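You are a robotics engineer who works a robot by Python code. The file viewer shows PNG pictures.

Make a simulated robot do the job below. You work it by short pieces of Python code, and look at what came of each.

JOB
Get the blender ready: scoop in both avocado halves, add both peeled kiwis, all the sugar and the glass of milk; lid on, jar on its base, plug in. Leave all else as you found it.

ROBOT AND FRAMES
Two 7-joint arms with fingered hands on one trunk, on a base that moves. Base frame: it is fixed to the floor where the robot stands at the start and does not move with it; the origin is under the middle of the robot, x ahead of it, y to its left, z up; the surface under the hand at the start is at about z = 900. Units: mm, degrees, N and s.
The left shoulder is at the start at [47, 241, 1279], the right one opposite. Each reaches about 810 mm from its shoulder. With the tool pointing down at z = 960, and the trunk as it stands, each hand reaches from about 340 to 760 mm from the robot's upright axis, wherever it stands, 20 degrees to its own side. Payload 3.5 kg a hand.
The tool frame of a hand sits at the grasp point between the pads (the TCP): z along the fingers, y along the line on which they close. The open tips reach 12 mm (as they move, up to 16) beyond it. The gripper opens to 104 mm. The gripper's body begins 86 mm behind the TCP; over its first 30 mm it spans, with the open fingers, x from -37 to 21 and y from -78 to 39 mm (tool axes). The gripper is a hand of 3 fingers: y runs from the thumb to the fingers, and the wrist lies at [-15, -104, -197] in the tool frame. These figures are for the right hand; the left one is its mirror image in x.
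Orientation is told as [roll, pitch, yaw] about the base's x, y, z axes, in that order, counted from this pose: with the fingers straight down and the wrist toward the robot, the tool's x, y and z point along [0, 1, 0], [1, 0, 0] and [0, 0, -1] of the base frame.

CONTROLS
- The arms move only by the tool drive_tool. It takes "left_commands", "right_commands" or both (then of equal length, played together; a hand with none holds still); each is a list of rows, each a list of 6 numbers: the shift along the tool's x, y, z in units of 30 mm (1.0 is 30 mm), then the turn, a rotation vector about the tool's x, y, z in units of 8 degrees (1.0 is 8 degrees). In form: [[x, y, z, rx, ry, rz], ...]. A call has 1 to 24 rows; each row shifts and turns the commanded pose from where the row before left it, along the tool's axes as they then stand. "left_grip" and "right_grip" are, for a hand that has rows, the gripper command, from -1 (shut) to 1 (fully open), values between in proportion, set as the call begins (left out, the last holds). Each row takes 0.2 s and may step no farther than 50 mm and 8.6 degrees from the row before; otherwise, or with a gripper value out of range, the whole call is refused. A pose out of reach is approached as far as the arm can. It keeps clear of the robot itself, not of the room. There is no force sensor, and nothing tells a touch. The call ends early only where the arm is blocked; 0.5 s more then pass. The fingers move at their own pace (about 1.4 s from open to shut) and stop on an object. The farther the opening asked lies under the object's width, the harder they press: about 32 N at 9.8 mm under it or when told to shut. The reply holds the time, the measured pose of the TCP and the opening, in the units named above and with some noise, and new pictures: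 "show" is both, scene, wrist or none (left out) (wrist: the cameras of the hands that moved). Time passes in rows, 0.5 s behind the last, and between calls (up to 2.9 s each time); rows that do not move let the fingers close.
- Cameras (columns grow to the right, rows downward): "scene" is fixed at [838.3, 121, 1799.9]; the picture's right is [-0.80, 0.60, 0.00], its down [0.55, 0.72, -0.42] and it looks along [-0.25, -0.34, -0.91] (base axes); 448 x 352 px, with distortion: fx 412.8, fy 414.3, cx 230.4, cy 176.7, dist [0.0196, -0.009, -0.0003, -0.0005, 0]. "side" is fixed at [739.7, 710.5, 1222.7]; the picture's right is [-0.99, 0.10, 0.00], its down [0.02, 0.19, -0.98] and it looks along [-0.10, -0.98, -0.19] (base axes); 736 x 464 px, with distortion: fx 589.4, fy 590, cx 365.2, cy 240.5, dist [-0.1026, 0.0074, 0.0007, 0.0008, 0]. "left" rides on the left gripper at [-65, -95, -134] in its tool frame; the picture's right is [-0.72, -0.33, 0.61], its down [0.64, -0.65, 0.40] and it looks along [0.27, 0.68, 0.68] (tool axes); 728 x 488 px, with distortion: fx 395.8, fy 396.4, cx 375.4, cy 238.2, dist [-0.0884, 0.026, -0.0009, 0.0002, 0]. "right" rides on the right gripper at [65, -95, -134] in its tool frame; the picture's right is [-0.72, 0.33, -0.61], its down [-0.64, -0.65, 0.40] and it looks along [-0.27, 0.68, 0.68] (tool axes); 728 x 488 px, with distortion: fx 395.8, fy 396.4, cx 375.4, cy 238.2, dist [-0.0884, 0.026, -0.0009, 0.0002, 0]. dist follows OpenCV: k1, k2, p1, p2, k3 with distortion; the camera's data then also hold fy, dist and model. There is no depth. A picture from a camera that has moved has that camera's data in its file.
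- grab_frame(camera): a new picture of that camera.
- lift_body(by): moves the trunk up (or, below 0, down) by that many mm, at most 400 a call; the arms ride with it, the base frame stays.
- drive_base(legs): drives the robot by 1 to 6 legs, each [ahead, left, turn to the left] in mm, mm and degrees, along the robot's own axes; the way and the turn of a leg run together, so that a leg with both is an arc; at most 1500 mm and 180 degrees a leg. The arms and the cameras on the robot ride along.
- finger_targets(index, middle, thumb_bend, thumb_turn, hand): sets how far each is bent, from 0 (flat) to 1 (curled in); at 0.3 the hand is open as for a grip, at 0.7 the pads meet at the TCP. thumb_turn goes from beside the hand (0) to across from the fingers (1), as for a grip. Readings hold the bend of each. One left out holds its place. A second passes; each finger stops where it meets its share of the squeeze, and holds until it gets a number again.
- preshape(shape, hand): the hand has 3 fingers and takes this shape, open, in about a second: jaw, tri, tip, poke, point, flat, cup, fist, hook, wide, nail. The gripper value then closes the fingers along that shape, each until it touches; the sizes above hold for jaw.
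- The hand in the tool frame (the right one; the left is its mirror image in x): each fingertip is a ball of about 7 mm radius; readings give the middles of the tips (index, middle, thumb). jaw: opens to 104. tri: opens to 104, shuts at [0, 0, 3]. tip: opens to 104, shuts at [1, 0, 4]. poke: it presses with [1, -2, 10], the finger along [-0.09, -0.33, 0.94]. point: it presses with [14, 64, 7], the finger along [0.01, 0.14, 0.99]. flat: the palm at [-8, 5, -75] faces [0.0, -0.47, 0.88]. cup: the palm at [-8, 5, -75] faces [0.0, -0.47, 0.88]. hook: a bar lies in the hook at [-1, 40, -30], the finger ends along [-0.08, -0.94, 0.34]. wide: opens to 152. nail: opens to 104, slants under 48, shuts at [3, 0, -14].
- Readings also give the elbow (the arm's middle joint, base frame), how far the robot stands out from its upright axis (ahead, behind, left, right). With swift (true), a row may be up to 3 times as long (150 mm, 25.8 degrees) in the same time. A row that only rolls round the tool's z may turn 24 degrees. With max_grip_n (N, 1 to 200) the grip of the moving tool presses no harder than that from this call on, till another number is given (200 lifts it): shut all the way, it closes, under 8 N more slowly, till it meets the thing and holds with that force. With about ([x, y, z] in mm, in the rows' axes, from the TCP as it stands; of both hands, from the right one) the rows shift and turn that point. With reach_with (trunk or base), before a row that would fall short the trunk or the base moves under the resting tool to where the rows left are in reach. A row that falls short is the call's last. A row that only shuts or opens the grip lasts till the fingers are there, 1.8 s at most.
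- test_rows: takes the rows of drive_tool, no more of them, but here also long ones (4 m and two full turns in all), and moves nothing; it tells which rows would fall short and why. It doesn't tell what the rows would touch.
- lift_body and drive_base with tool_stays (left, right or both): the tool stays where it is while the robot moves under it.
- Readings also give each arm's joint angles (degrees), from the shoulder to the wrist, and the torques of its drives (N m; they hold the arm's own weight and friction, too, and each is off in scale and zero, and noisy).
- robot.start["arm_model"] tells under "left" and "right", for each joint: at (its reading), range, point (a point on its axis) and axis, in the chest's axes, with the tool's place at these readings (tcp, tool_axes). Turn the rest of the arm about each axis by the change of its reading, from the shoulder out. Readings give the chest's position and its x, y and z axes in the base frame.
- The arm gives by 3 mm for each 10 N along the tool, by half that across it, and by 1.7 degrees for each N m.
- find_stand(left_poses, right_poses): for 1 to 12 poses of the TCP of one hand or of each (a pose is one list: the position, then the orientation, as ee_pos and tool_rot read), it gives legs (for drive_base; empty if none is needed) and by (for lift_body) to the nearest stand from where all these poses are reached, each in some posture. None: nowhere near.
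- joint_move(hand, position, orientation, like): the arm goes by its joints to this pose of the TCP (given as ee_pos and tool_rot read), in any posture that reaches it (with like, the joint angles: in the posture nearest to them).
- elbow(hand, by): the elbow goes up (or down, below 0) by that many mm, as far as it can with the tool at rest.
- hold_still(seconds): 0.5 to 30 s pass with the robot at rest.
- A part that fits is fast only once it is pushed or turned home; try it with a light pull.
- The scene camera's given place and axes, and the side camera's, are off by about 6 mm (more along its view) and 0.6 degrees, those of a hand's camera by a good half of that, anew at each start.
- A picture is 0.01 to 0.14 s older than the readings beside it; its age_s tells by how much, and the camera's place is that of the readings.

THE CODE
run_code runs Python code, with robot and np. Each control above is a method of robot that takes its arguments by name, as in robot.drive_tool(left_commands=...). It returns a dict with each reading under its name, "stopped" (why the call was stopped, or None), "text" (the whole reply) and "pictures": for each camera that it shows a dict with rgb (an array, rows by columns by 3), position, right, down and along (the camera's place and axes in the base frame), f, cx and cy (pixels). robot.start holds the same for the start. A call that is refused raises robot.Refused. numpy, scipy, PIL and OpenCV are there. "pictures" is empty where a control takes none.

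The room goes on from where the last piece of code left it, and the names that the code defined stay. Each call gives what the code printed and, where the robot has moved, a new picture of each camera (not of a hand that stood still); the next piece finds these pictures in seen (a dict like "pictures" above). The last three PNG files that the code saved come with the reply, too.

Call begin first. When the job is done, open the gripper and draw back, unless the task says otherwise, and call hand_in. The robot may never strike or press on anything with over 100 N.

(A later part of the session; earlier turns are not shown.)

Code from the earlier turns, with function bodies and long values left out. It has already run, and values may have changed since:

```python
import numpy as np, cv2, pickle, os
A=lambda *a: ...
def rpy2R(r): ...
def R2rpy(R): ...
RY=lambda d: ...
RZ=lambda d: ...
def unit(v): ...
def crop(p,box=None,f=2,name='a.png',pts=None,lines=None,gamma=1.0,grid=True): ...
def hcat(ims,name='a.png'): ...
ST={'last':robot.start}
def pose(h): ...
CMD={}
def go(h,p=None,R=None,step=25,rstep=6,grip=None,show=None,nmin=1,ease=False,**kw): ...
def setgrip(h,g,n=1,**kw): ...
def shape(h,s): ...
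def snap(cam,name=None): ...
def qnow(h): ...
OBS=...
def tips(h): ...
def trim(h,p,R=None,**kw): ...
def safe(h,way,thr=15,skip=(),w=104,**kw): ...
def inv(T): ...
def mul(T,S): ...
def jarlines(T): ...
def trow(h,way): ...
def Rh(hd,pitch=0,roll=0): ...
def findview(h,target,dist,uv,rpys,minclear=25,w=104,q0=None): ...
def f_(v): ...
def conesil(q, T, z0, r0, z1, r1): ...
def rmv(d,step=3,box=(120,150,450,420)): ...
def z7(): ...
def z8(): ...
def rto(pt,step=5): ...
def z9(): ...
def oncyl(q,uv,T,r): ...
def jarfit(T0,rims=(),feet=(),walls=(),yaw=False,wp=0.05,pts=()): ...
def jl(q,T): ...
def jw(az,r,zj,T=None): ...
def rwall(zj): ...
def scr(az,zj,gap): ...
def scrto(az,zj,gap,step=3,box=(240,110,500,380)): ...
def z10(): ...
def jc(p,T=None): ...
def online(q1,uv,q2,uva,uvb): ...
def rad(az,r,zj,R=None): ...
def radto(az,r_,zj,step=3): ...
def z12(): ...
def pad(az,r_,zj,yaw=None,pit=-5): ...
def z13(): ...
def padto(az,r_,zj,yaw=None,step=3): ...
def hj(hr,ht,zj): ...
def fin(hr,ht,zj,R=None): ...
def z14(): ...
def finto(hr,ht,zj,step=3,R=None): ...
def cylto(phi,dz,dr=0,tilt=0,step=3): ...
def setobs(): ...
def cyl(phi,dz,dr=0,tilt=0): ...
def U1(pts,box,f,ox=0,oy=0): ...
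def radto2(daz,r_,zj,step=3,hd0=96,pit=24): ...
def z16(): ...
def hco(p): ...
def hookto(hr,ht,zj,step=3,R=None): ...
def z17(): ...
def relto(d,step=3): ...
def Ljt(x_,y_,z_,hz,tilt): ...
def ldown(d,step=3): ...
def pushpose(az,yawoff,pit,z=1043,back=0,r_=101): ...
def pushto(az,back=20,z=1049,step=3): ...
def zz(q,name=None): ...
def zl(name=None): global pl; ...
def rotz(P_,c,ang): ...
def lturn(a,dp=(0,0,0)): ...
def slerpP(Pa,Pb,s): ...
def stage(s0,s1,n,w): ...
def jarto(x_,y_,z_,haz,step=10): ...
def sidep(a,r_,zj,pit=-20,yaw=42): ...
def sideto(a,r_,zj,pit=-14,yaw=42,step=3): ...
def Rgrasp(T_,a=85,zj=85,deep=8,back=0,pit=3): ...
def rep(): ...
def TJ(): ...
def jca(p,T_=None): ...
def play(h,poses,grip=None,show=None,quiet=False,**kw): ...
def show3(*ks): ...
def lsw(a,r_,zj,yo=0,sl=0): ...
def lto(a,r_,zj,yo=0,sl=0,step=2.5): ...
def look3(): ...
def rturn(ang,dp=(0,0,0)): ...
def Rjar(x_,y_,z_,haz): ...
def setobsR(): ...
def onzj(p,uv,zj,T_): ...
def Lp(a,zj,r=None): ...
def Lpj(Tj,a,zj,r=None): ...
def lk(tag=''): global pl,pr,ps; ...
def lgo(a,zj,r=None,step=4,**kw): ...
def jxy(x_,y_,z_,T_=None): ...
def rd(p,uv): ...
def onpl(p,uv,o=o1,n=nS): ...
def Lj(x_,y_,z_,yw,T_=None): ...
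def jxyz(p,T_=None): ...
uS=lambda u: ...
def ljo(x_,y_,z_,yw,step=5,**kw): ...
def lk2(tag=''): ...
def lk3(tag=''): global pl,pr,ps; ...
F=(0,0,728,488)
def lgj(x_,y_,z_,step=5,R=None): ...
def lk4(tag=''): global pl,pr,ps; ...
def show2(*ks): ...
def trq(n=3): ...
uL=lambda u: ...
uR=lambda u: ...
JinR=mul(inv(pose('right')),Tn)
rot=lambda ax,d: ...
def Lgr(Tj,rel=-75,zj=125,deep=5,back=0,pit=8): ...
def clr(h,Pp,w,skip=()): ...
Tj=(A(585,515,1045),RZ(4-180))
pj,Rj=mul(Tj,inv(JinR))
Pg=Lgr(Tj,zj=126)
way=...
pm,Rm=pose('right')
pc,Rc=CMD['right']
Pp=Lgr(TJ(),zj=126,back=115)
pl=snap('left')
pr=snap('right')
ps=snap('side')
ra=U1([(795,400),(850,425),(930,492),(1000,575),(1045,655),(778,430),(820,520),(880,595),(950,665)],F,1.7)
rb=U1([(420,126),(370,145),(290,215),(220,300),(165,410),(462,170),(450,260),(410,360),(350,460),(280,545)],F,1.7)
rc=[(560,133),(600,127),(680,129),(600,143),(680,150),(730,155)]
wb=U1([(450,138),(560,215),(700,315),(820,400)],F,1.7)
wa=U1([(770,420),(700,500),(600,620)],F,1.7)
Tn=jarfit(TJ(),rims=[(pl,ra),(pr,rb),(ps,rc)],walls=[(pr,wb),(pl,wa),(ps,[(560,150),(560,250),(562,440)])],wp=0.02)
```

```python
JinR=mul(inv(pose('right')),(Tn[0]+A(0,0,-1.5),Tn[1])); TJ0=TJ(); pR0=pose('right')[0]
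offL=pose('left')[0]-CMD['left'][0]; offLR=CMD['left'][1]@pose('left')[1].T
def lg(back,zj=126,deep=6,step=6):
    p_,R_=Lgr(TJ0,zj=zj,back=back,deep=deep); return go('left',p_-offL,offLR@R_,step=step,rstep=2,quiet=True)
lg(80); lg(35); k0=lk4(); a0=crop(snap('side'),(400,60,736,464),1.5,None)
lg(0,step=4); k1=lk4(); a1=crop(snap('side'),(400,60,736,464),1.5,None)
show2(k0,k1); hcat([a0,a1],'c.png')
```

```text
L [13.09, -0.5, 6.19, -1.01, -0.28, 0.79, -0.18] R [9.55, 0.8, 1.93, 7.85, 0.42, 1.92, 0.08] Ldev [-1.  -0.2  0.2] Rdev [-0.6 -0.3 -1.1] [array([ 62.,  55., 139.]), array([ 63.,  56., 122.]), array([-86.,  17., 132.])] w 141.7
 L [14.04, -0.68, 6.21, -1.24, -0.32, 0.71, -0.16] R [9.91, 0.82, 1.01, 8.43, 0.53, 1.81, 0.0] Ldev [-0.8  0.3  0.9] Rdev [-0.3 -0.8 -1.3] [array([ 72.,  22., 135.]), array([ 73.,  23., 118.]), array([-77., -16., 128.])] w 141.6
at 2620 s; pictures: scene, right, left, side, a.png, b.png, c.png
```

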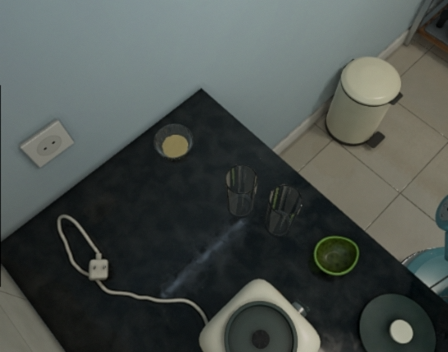

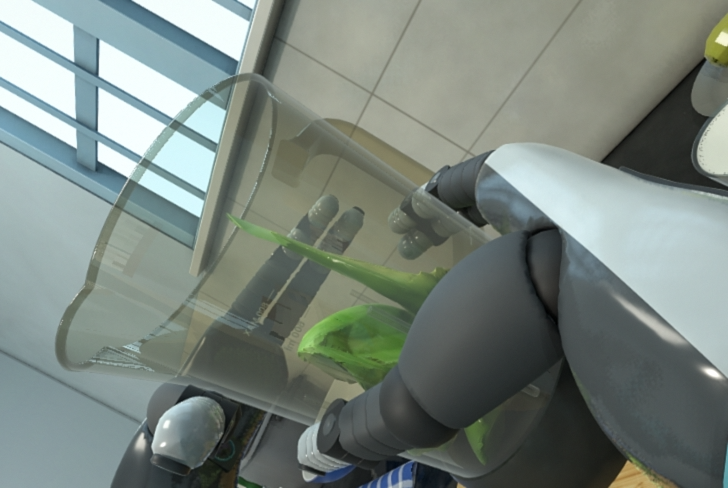

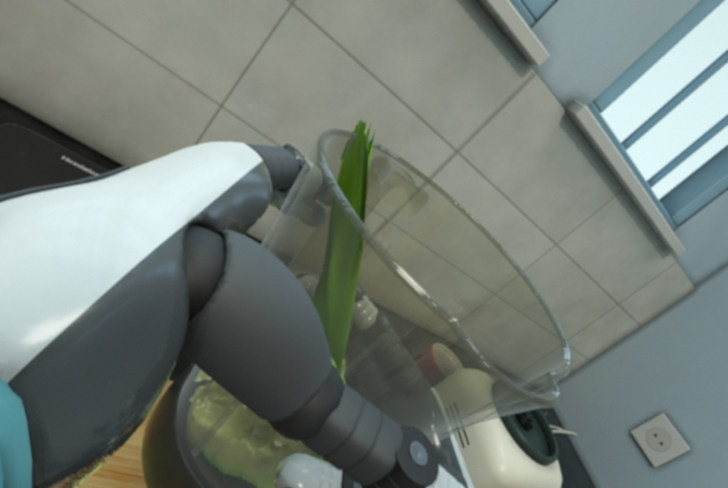

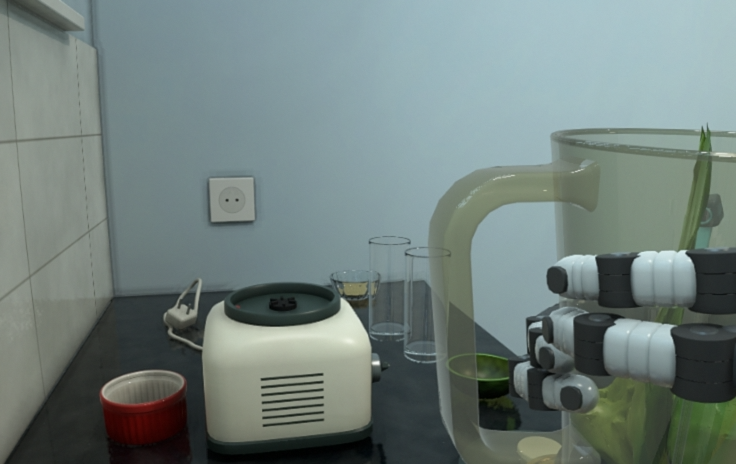

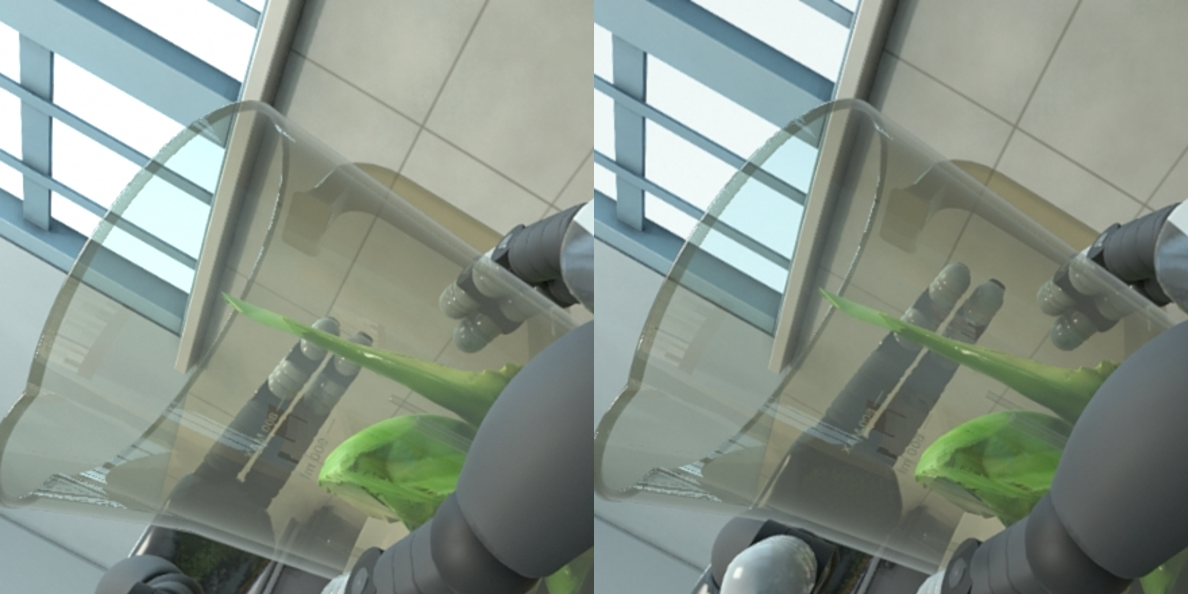

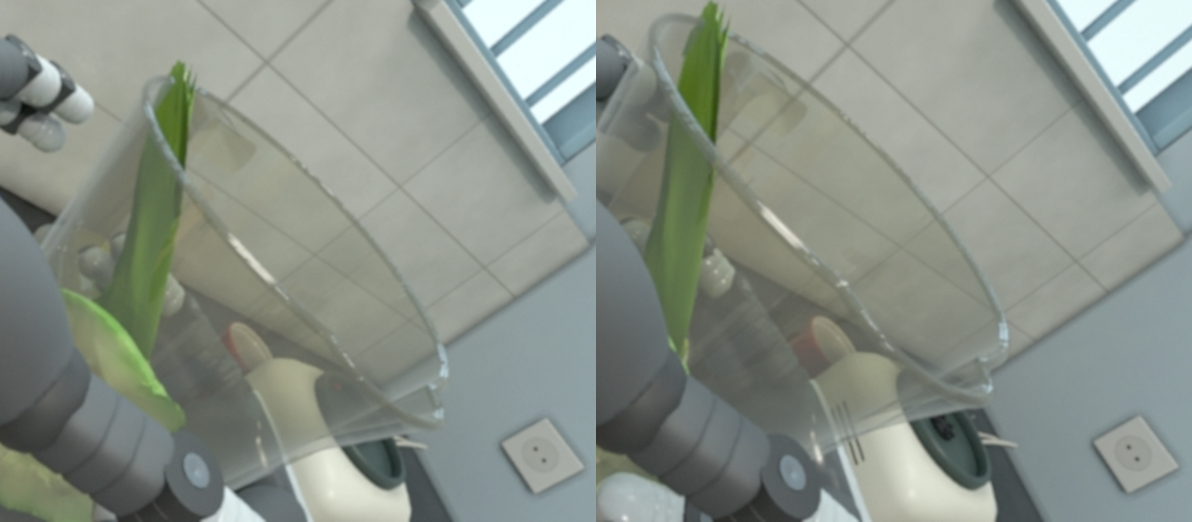

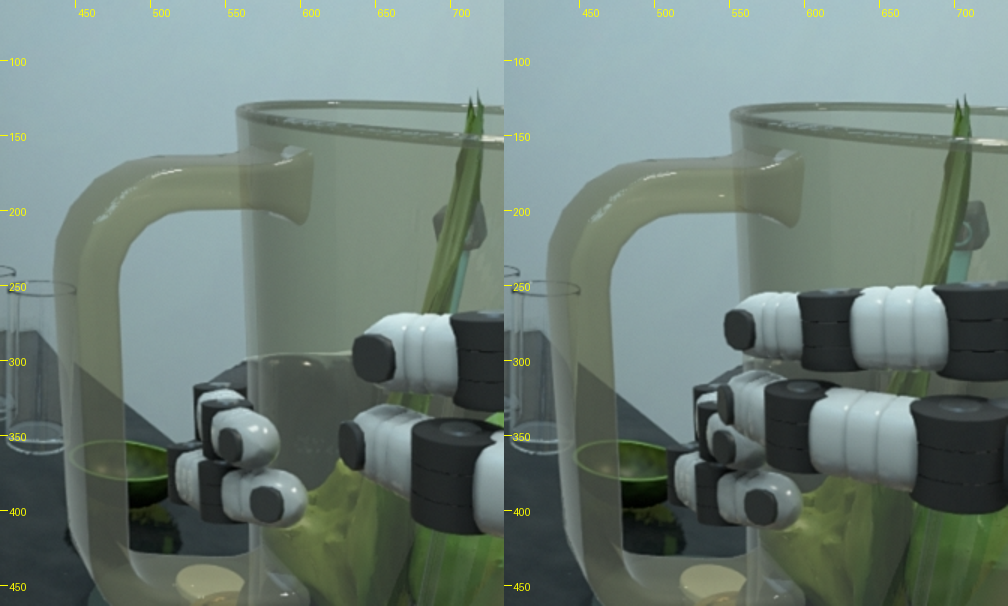

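```python
lg(2,step=2)
setgrip('left',-1,2,max_grip_n=200); k0=lk4(); print(ST['last']['left_fingertips'],[jca(t) for t in tips('left')]); a0=crop(snap('side'),(400,60,736,464),1.5,None)
crop(pl,None,1.6,'a.png',gamma=0.75); crop(pr,None,1.6,'b.png'); a0.save('c.png')
```

```text
left at [ 589.3  516.2 1169.5] [-84.5   1.5  19.1] w 128.7 err [ 0.58 -0.8   0.07] [ 0.19 -0.36  0.22]
 L [13.86, -0.12, 6.7, -0.31, -0.47, 0.52, -0.07] R [9.49, 0.75, 0.59, 7.73, 0.42, 1.8, -0.08] Ldev [-0.3  0.3  1.2] Rdev [-0.6 -0.9 -1.1] [array([ 63.,  14., 134.]), array([ 59.,  11., 117.]), array([-76., -15., 130.])] w 128.7
[[-5.9, 64.9, -1.7], [10.9, 60.3, 2.9], [-1.4, -77.2, -9.1]] ['a 13 r 65 zj 135', 'a 11 r 61 zj 118', 'a -169 r 77 zj 131']
at 2622 s; pictures: scene, left, side, a.png, b.png, c.png
```

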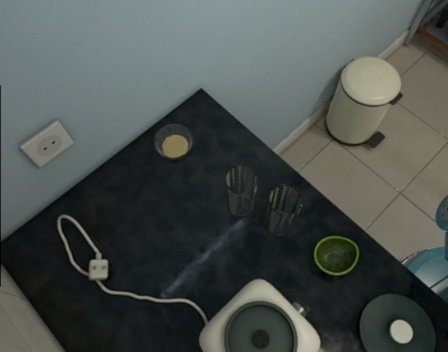

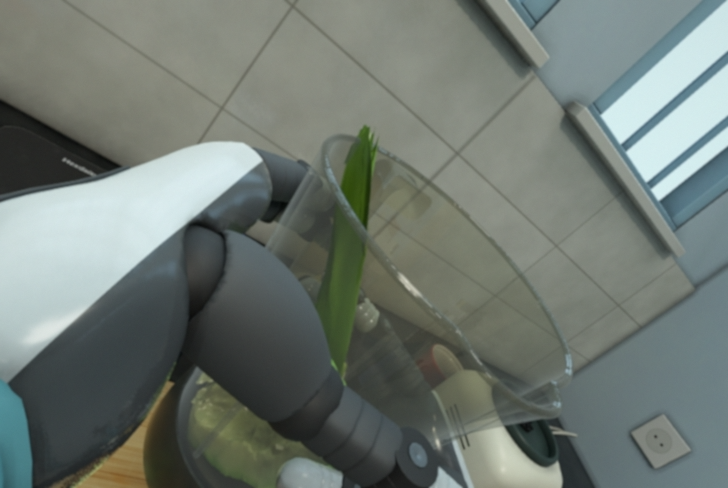

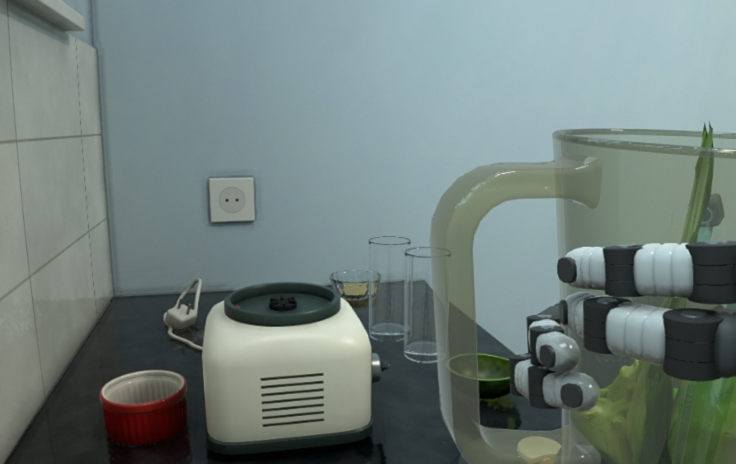

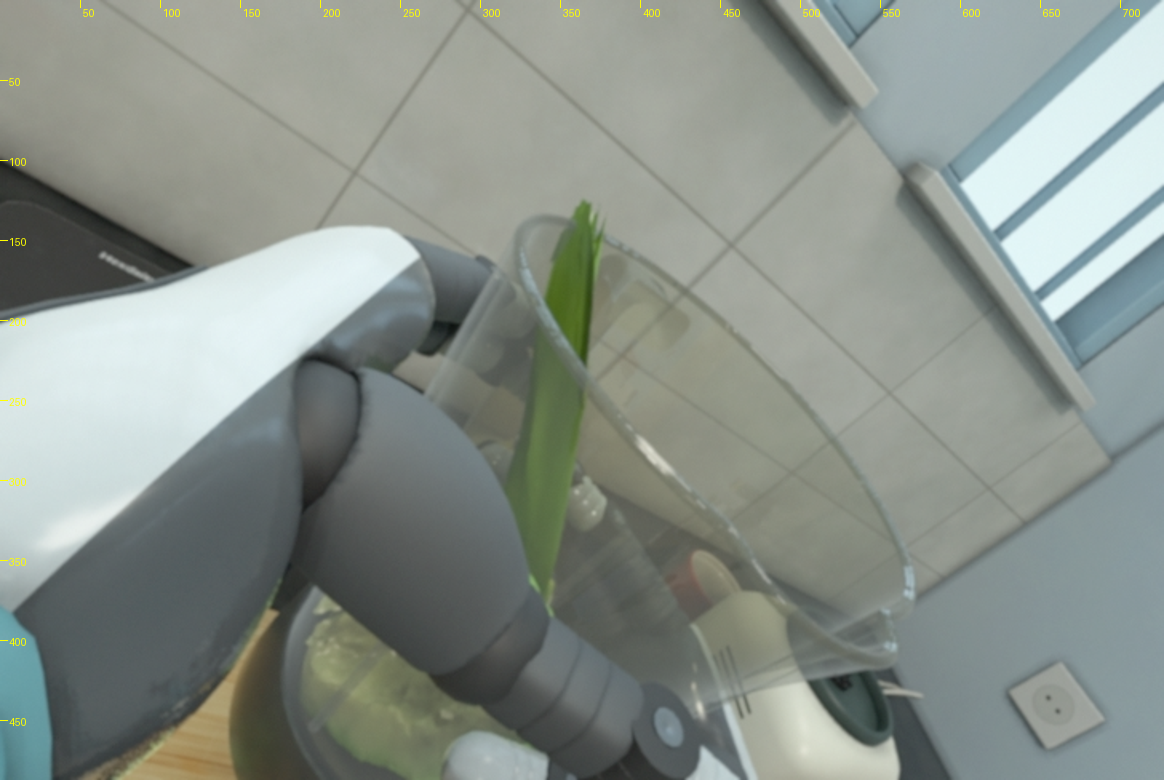

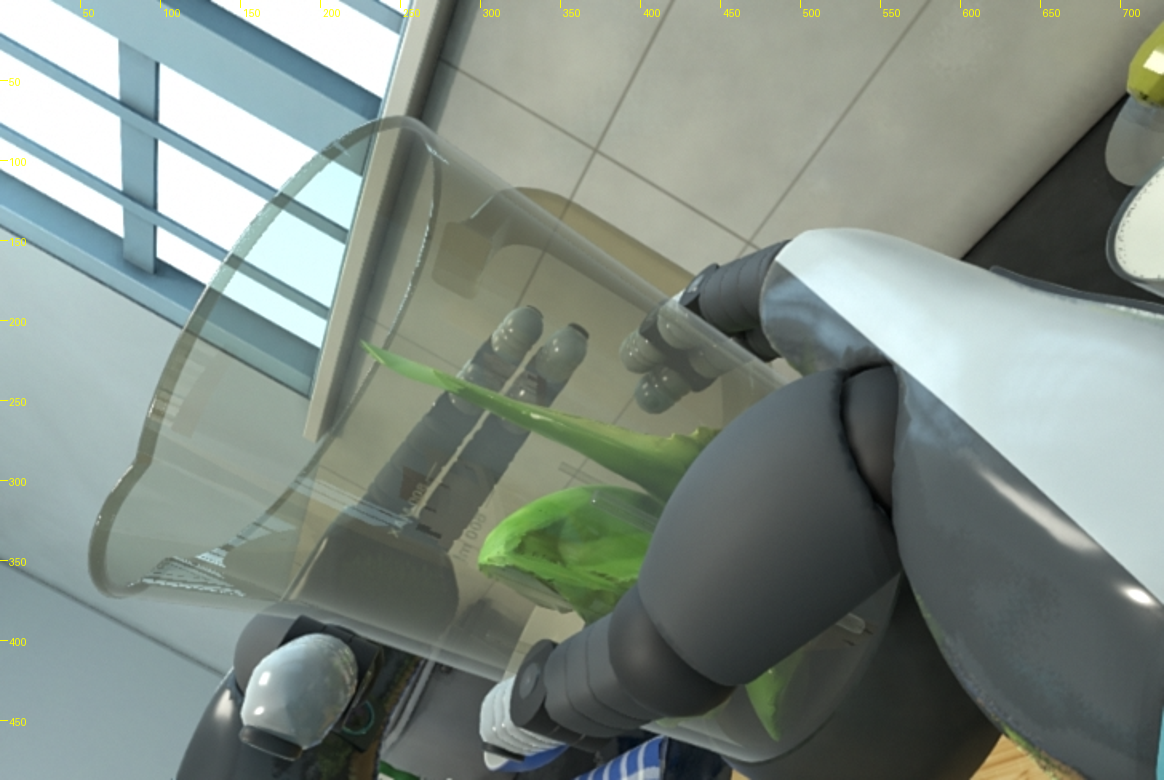

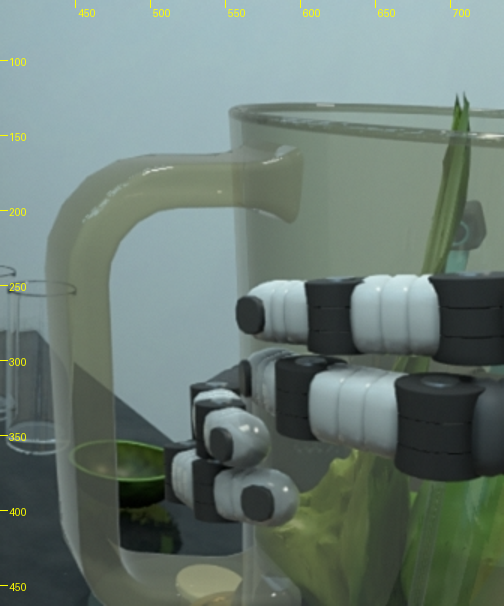

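```python
setgrip('left',136/76-1,2)
pc,Rc=CMD['left']; go('left',pc+Rc@A(0,-2,-7),None,step=3,quiet=True)
setgrip('left',-1,3,max_grip_n=200); k0=lk4(); print(ST['last']['left_fingertips'],ST['last']['left_bend'],[jca(t) for t in tips('left')]); a0=crop(snap('side'),(400,60,736,464),1.5,None)
crop(pl,None,1.6,'a.png',gamma=0.75); crop(pr,None,1.6,'b.png')
```

```text
left at [ 587.3  514.5 1169.9] [-84.4   1.5  19.1] w 137.2 err [-1.42 -2.5   0.47] [ 0.28 -0.33  0.21]
left at [ 585.5  521.1 1169.2] [-84.4   1.5  19.2] w 112.6 err [ 0.9  -1.85 -0.96] [ 0.28 -0.33  0.31]
 L [13.4, 0.43, 6.74, -1.46, -0.46, 0.69, -0.06] R [10.33, 0.57, 1.2, 7.62, 0.4, 1.91, -0.02] Ldev [-0.  -0.8  0.1] Rdev [-1.  -0.4  0.7] [array([ 59.,  19., 134.]), array([ 58.,  16., 116.]), array([-59., -15., 127.])] w 112.6
[[-5.7, 64.1, -1.4], [11.0, 62.2, 3.2], [0.1, -58.3, 1.0]] [0.28, 0.29, 0.38, 0.97] ['a 18 r 63 zj 133', 'a 16 r 61 zj 116', 'a -166 r 59 zj 126']
at 2627 s; pictures: scene, left, side, a.png, b.png
```

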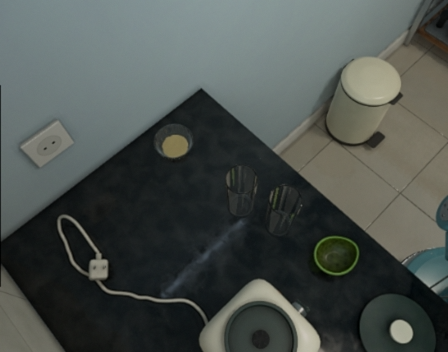

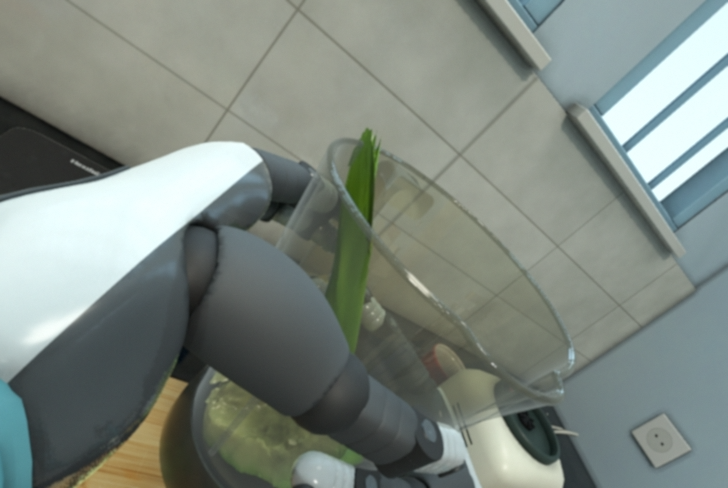

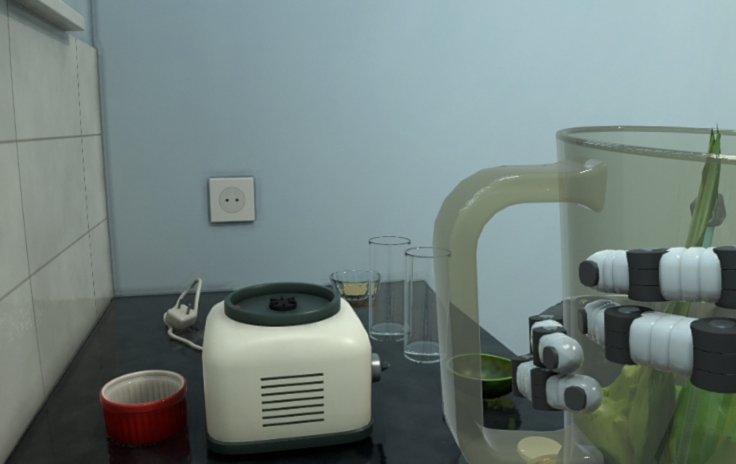

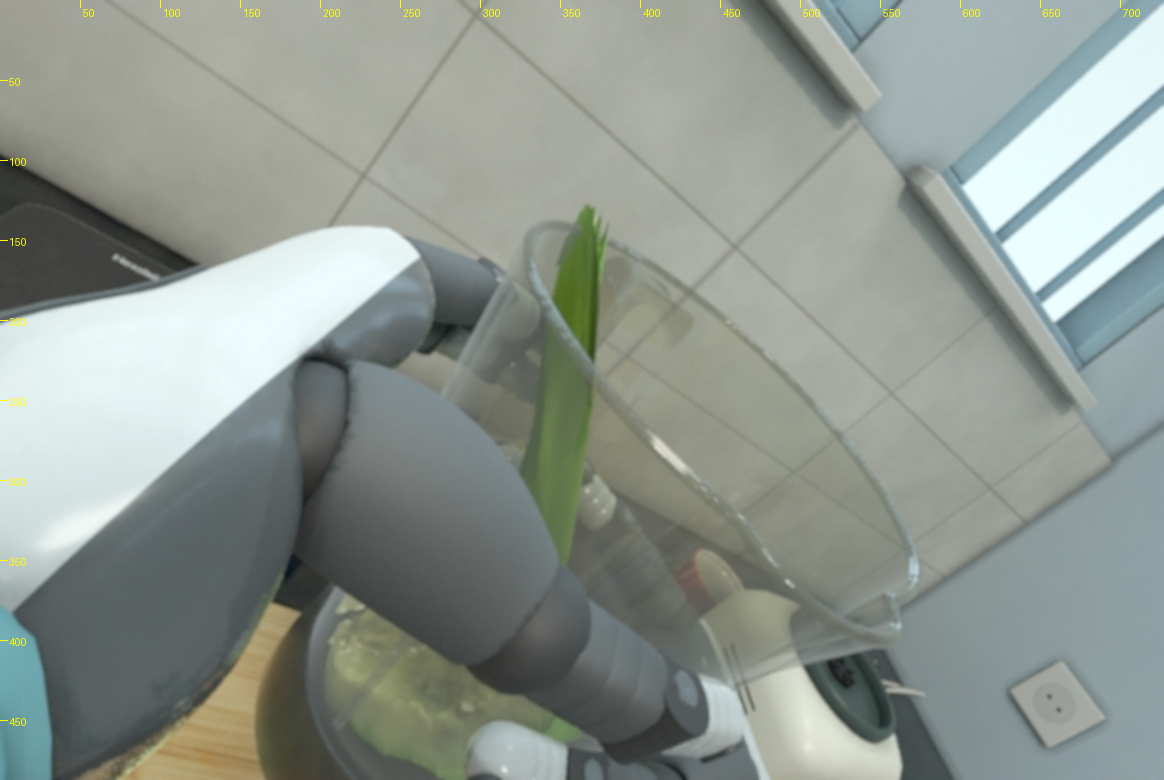

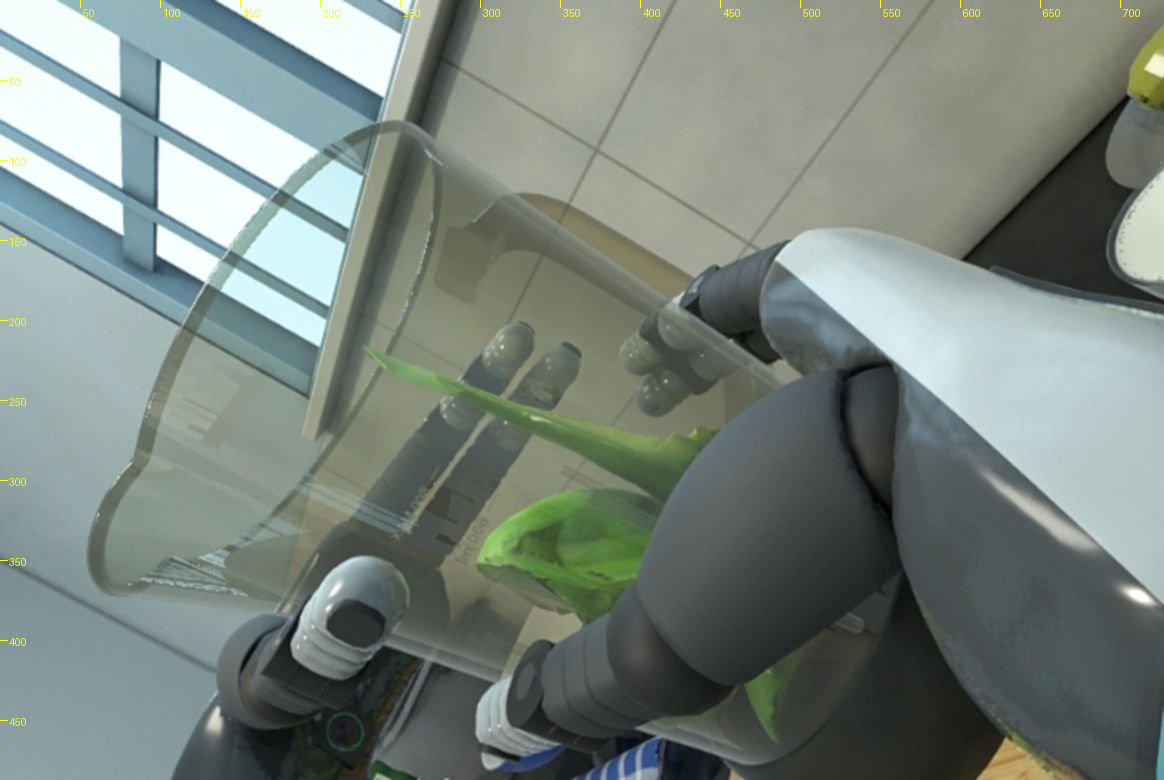

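```python
ks=[]
setgrip('right',-1,2,max_grip_n=12); ks.append(lk4('12N')); print(ST['last']['left_fingertips'],ST['last']['right_fingertips'])
setgrip('right',-1,2,max_grip_n=4); ks.append(lk4('4N')); print(ST['last']['left_fingertips'],ST['last']['right_fingertips'])
show2(*ks)
```

```text
right at [ 583.7  522.2 1134.7] [104.7   2.1  -1. ] w 99.3 err [4.32 0.54 1.17] [-0.11  0.16 -0.3 ]
12N L [14.73, 0.41, 5.95, -2.31, -0.12, 1.21, -0.15] R [9.01, 0.38, 0.56, 8.76, 0.45, 1.66, -0.05] Ldev [-0.8 -1.1 -0.2] Rdev [-0.1  0.5 -0.1] [array([ 60.,  19., 133.]), array([ 58.,  16., 116.]), array([-59., -15., 128.])] w 102.0
[[-5.9, 65.8, -1.3], [10.6, 63.2, 2.8], [-1.3, -58.0, 1.8]] [[3.8, 64.3, -1.4], [-10.3, 58.2, 4.2], [-4.3, -52.8, 2.7]]
right at [ 584.2  521.9 1135.2] [104.9   2.3  -1.1] w 114.3 err [4.82 0.24 1.67] [ 0.1   0.36 -0.41]
4N L [15.08, 2.48, 7.4, -3.4, -0.15, 1.75, 0.0] R [7.37, 0.64, 0.41, 8.48, 0.43, 1.28, -0.08] Ldev [-2.7 -0.9  0.4] Rdev [0.4 0.2 0.4] [array([ 57.,  18., 133.]), array([ 55.,  16., 115.]), array([-62., -14., 128.])] w 102.2
[[-5.4, 64.7, -1.0], [12.0, 62.1, 3.1], [0.0, -58.5, 0.8]] [[5.7, 63.9, -1.1], [-12.2, 57.4, 3.7], [-0.7, -61.0, -0.8]]
at 2629 s; pictures: scene, right, left, side, a.png, b.png
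```

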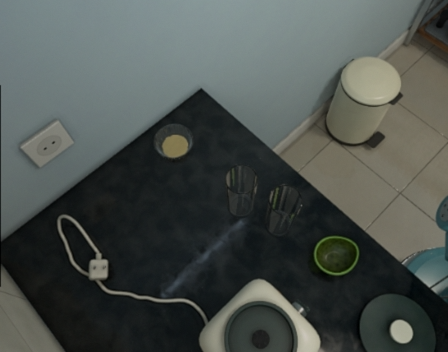

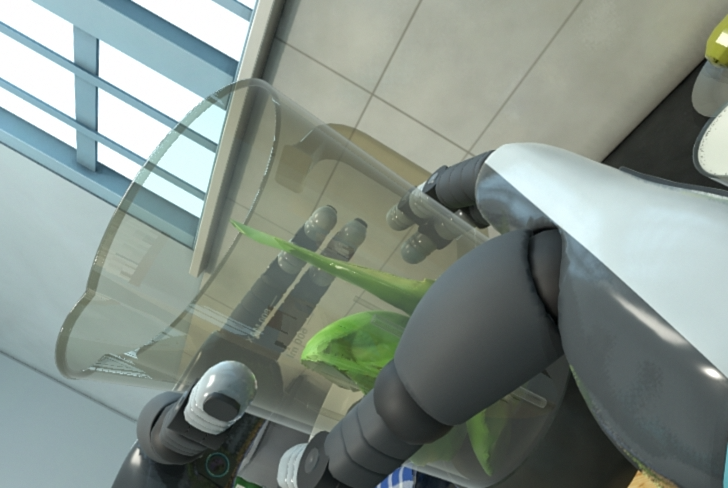

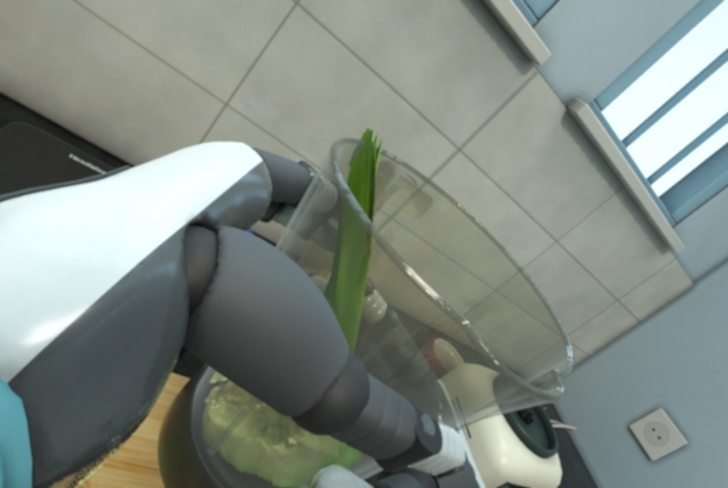

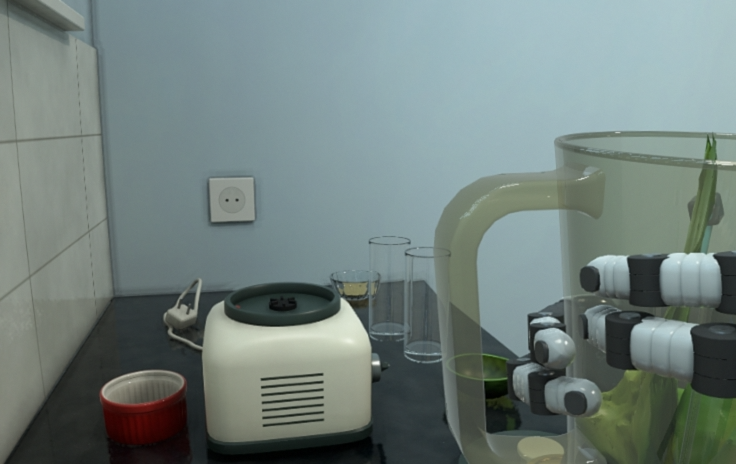

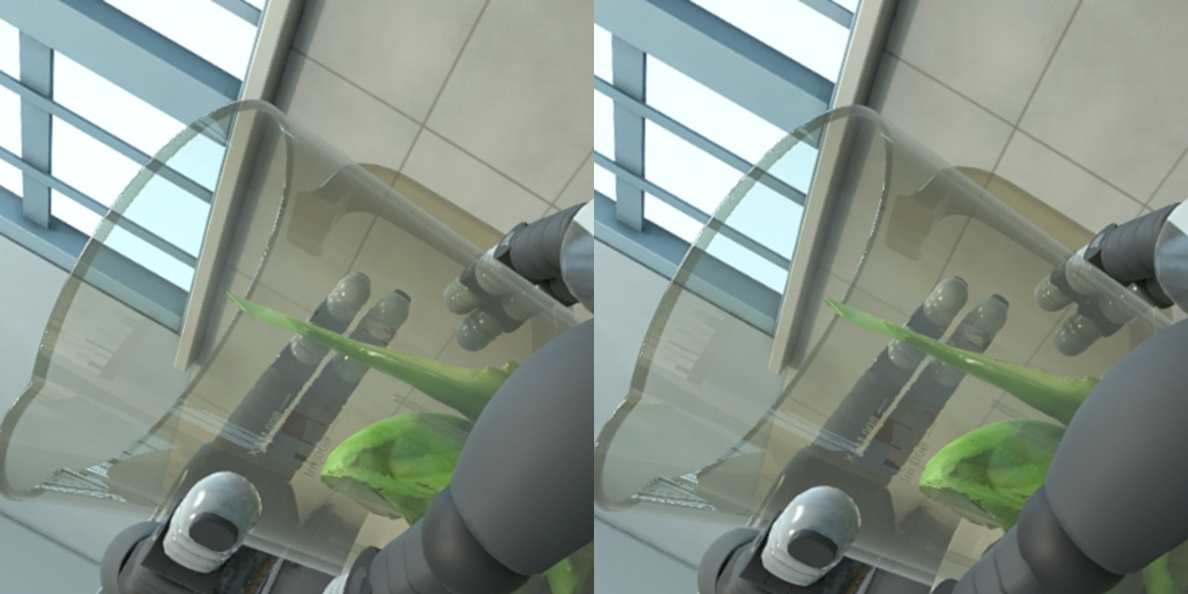

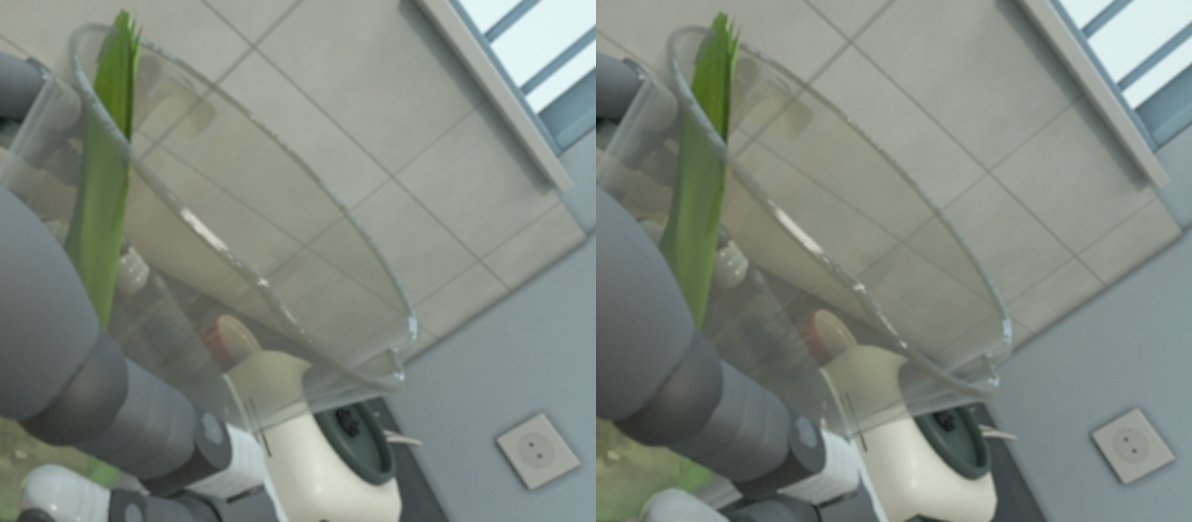

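```python
setgrip('right',128/76-1,2,max_grip_n=30); print(ST['last']['right_fingertips'])
pc,Rc=CMD['right']; hz=unit(Rc[:,2]*A(1,1,0))
way=[(pc-hz*60+A(0,0,3),Rc),(pc-hz*135+A(0,0,10),Rc)]
t_=trow('right',way); print(t_[:100]); assert 'every row' in t_
go('right',way[0][0],None,step=6,quiet=True); k0=lk4()
go('right',way[1][0],None,step=10); 
pl=snap('left'); pr=snap('right'); ps=snap('side')
JinL=mul(inv(pose('left')),(TJ0[0]+A(-2.5,0,-1),TJ0[1])); TL=mul(pose('left'),JinL)
crop(pl,None,1.7,'a.png',gamma=0.75,lines=jarlines(TL)); crop(pr,None,1.7,'b.png',lines=jarlines(TL))
```

```text
right at [ 582.6  522.9 1136.1] [104.8   2.3  -1.1] w 128.3 err [3.22 1.24 2.57] [-0.    0.36 -0.41]
[[5.7, 69.7, -4.5], [-10.7, 71.0, -4.0], [-0.1, -71.4, -4.7]]
every row is in reach
right fingertips at the last pose, as now bent (base frame): [[649.0, 381.0, 1
 L [16.63, 0.61, 9.48, -1.42, -0.73, 1.68, 0.08] R [6.05, 4.2, 1.39, 4.47, 0.16, 0.87, -0.13] Ldev [-0.3 -0.9  0.9] Rdev [ -3.4 -58.4   5.4] [array([ 59.,  19., 134.]), array([ 57.,  16., 116.]), array([-59., -14., 127.])] w 102.3
right at [ 577.5  387.5 1145.9] [104.7   2.4  -1.1] w 128.3 err [0.96 0.81 2.37] [-0.1   0.46 -0.4 ]
at 2637 s; pictures: scene, right, side, a.png, b.png
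```

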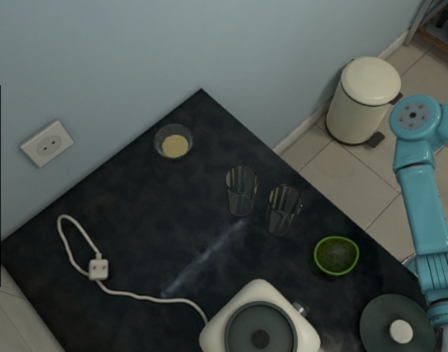

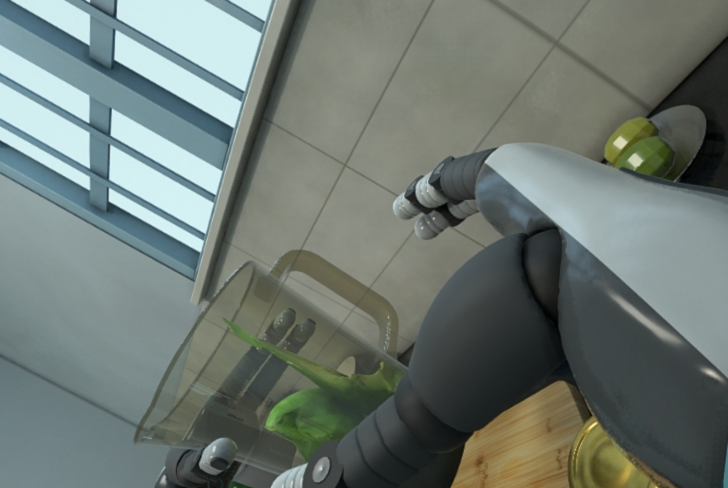

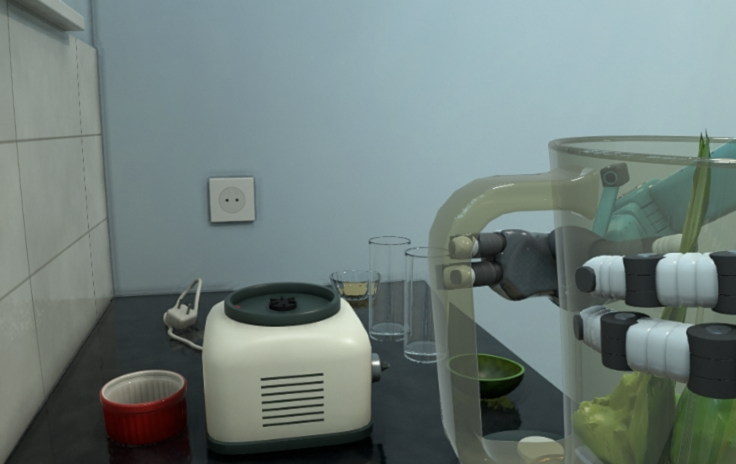

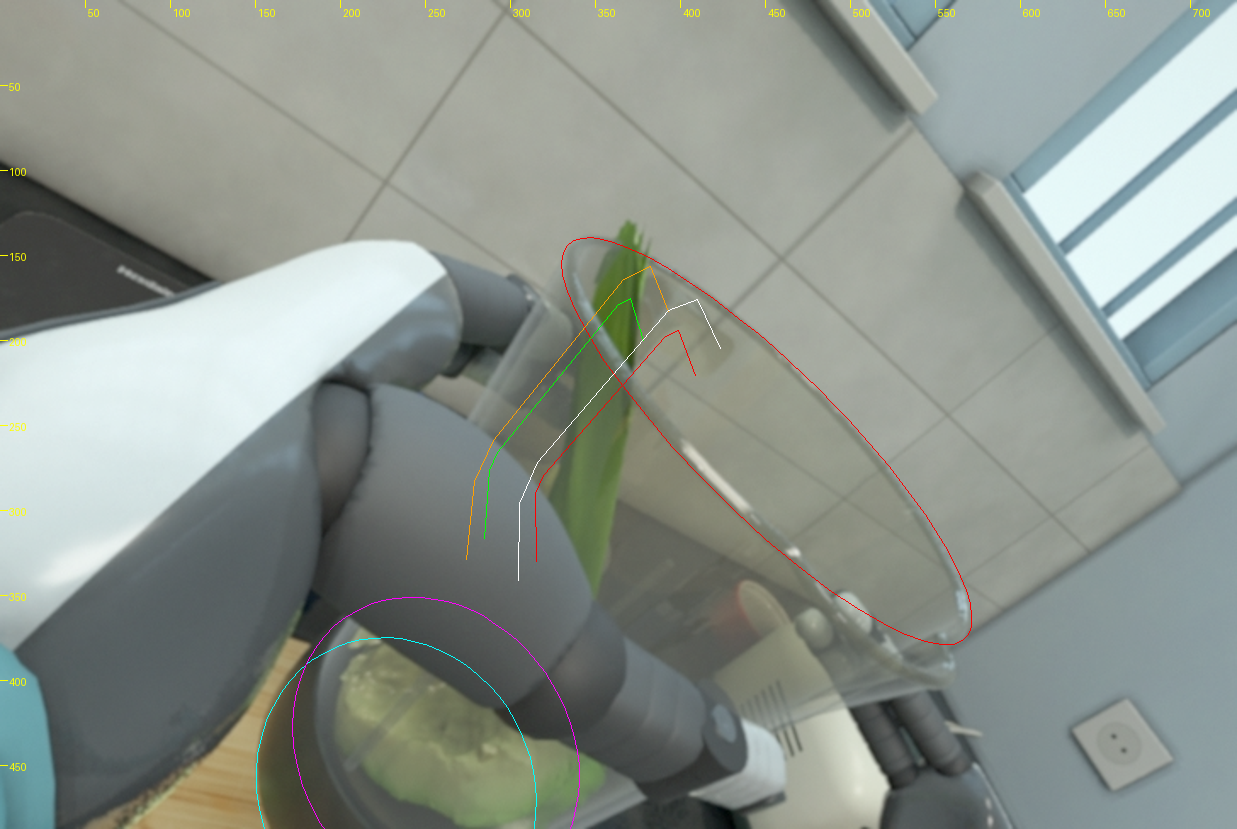

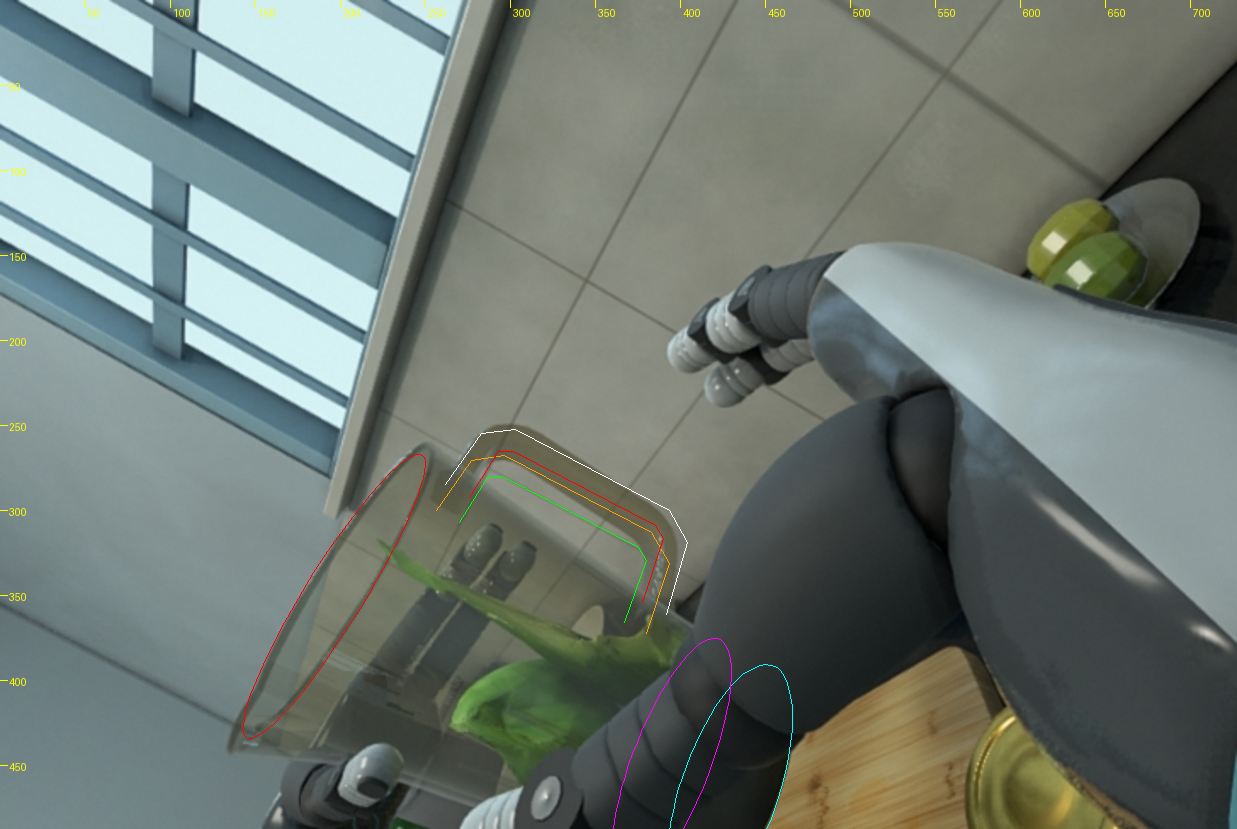

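```python
ra=U1([(600,240),(570,262),(590,320),(650,410),(740,505),(830,590),(700,290),(800,375),(890,470),(955,570)],F,1.7)
fa=U1([(275,700),(258,770),(265,820),(295,665)],F,1.7)
rb=U1([(425,445),(380,480),(320,560),(270,650),(415,500),(370,600),(310,680)],F,1.7)
rc=[(550,143),(600,136),(680,138),(600,156),(680,161),(730,164)]
wa=U1([(535,300),(480,400),(345,620),(620,815),(760,735)],F,1.7); wb=U1([(435,452),(560,540),(680,610),(300,760),(480,795)],F,1.7)
Tn=jarfit(TL,rims=[(pl,ra),(pr,rb)],feet=[(pl,fa)],walls=[(pl,wa),(pr,wb)],wp=0.02); print(Tn)
JinL=mul(inv(pose('left')),Tn); print([jca(t,Tn) for t in tips('left')])
OBS['jar']=(590,520,70,1225); OBS['jarh']=(690,525,16,1210)
vs=findview('right',A(610,560,960),[330,400],(235,230),[R2rpy(Rh(h_,p_,r_)) for h_ in (40,60) for p_ in (25,45) for r_ in (0,-30)],w=128)
crop(pl,(130,100,600,488),2,'a.png',gamma=0.75,lines=jarlines(Tn))
```

```text
[ 3.3 -1.  -0.5  0.6 -0.1] rms 2.71
(array([ 587.17,  513.32, 1040.56]), array([[-1.  ,  0.07,  0.02],
       [-0.07, -1.  ,  0.04],
       [ 0.02,  0.04,  1.  ]]))
['a 19 r 62 zj 134', 'a 16 r 59 zj 117', 'a -168 r 61 zj 128']
0 [435. 525. 961.] [ 65.   0. -50.] 330 [-33, -21, -38, 121, -92, -46, 133] 33 4 -21
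1 [370. 520. 986.] [ 65.   0. -50.] 400 [-48, -21, -47, 125, -108, -45, 143] 68 4 -21
2 [384. 468. 938.] [ 61.7  -26.95 -36.29] 400 [-52, -20, -23, 121, 20, 25, 4] 34 12 -6
3 [ 443.  531. 1015.] [ 45.   0. -50.] 330 [-9, -21, -50, 128, -74, -89, 97] 25 -3 -36
4 [ 386.  534. 1056.] [ 45.   0. -50.] 400 [-7, -21, -65, 131, -83, -103, 95] 77 -3 -36
at 2637 s; pictures: a.png
```

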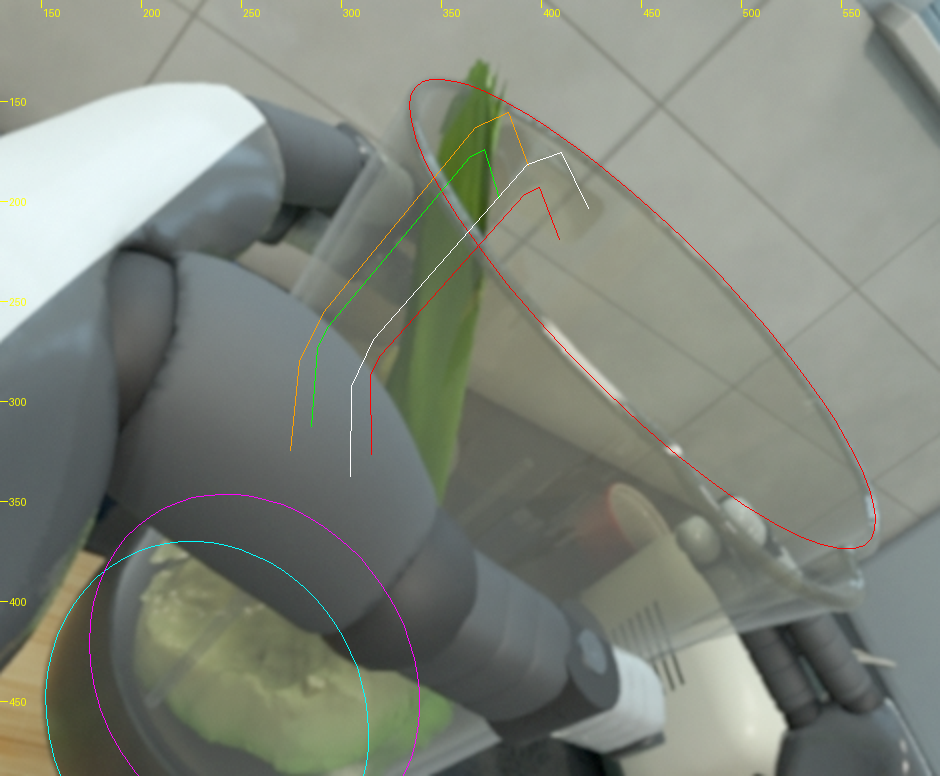

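```python
vs=findview('right',A(615,550,960),[380,450],(235,230),[R2rpy(RZ(y_)@RY(p_)@rpy2R(A(0,0,0))) for y_ in (30,50,70) for p_ in (0,-20,-35)],w=104,q0=A(70,20,-85,80,0,-60,30))
```

```text
0 [ 538.  356. 1046.] [ -0. -35.  50.] 380 [46, 93, -70, 142, -23, -22, 98] 43 50 -22
1 [ 618.  369. 1094.] [  0. -20.  70.] 380 [81, 77, -75, 112, 108, -38, -25] 26 70 -37
2 [ 599.  316. 1136.] [  0. -20.  70.] 450 [83, 87, -71, 115, 119, -45, -32] 69 70 -37
3 [ 608.  342. 1046.] [  0. -35.  70.] 380 [126, 82, -145, 111, 8, 21, 69] 50 70 -22
4 [ 586.  281. 1072.] [  0. -35.  70.] 450 [96, 97, -107, 113, 162, -31, -88] 80 70 -22
at 2637 s; pictures: none, as the robot has not moved
```

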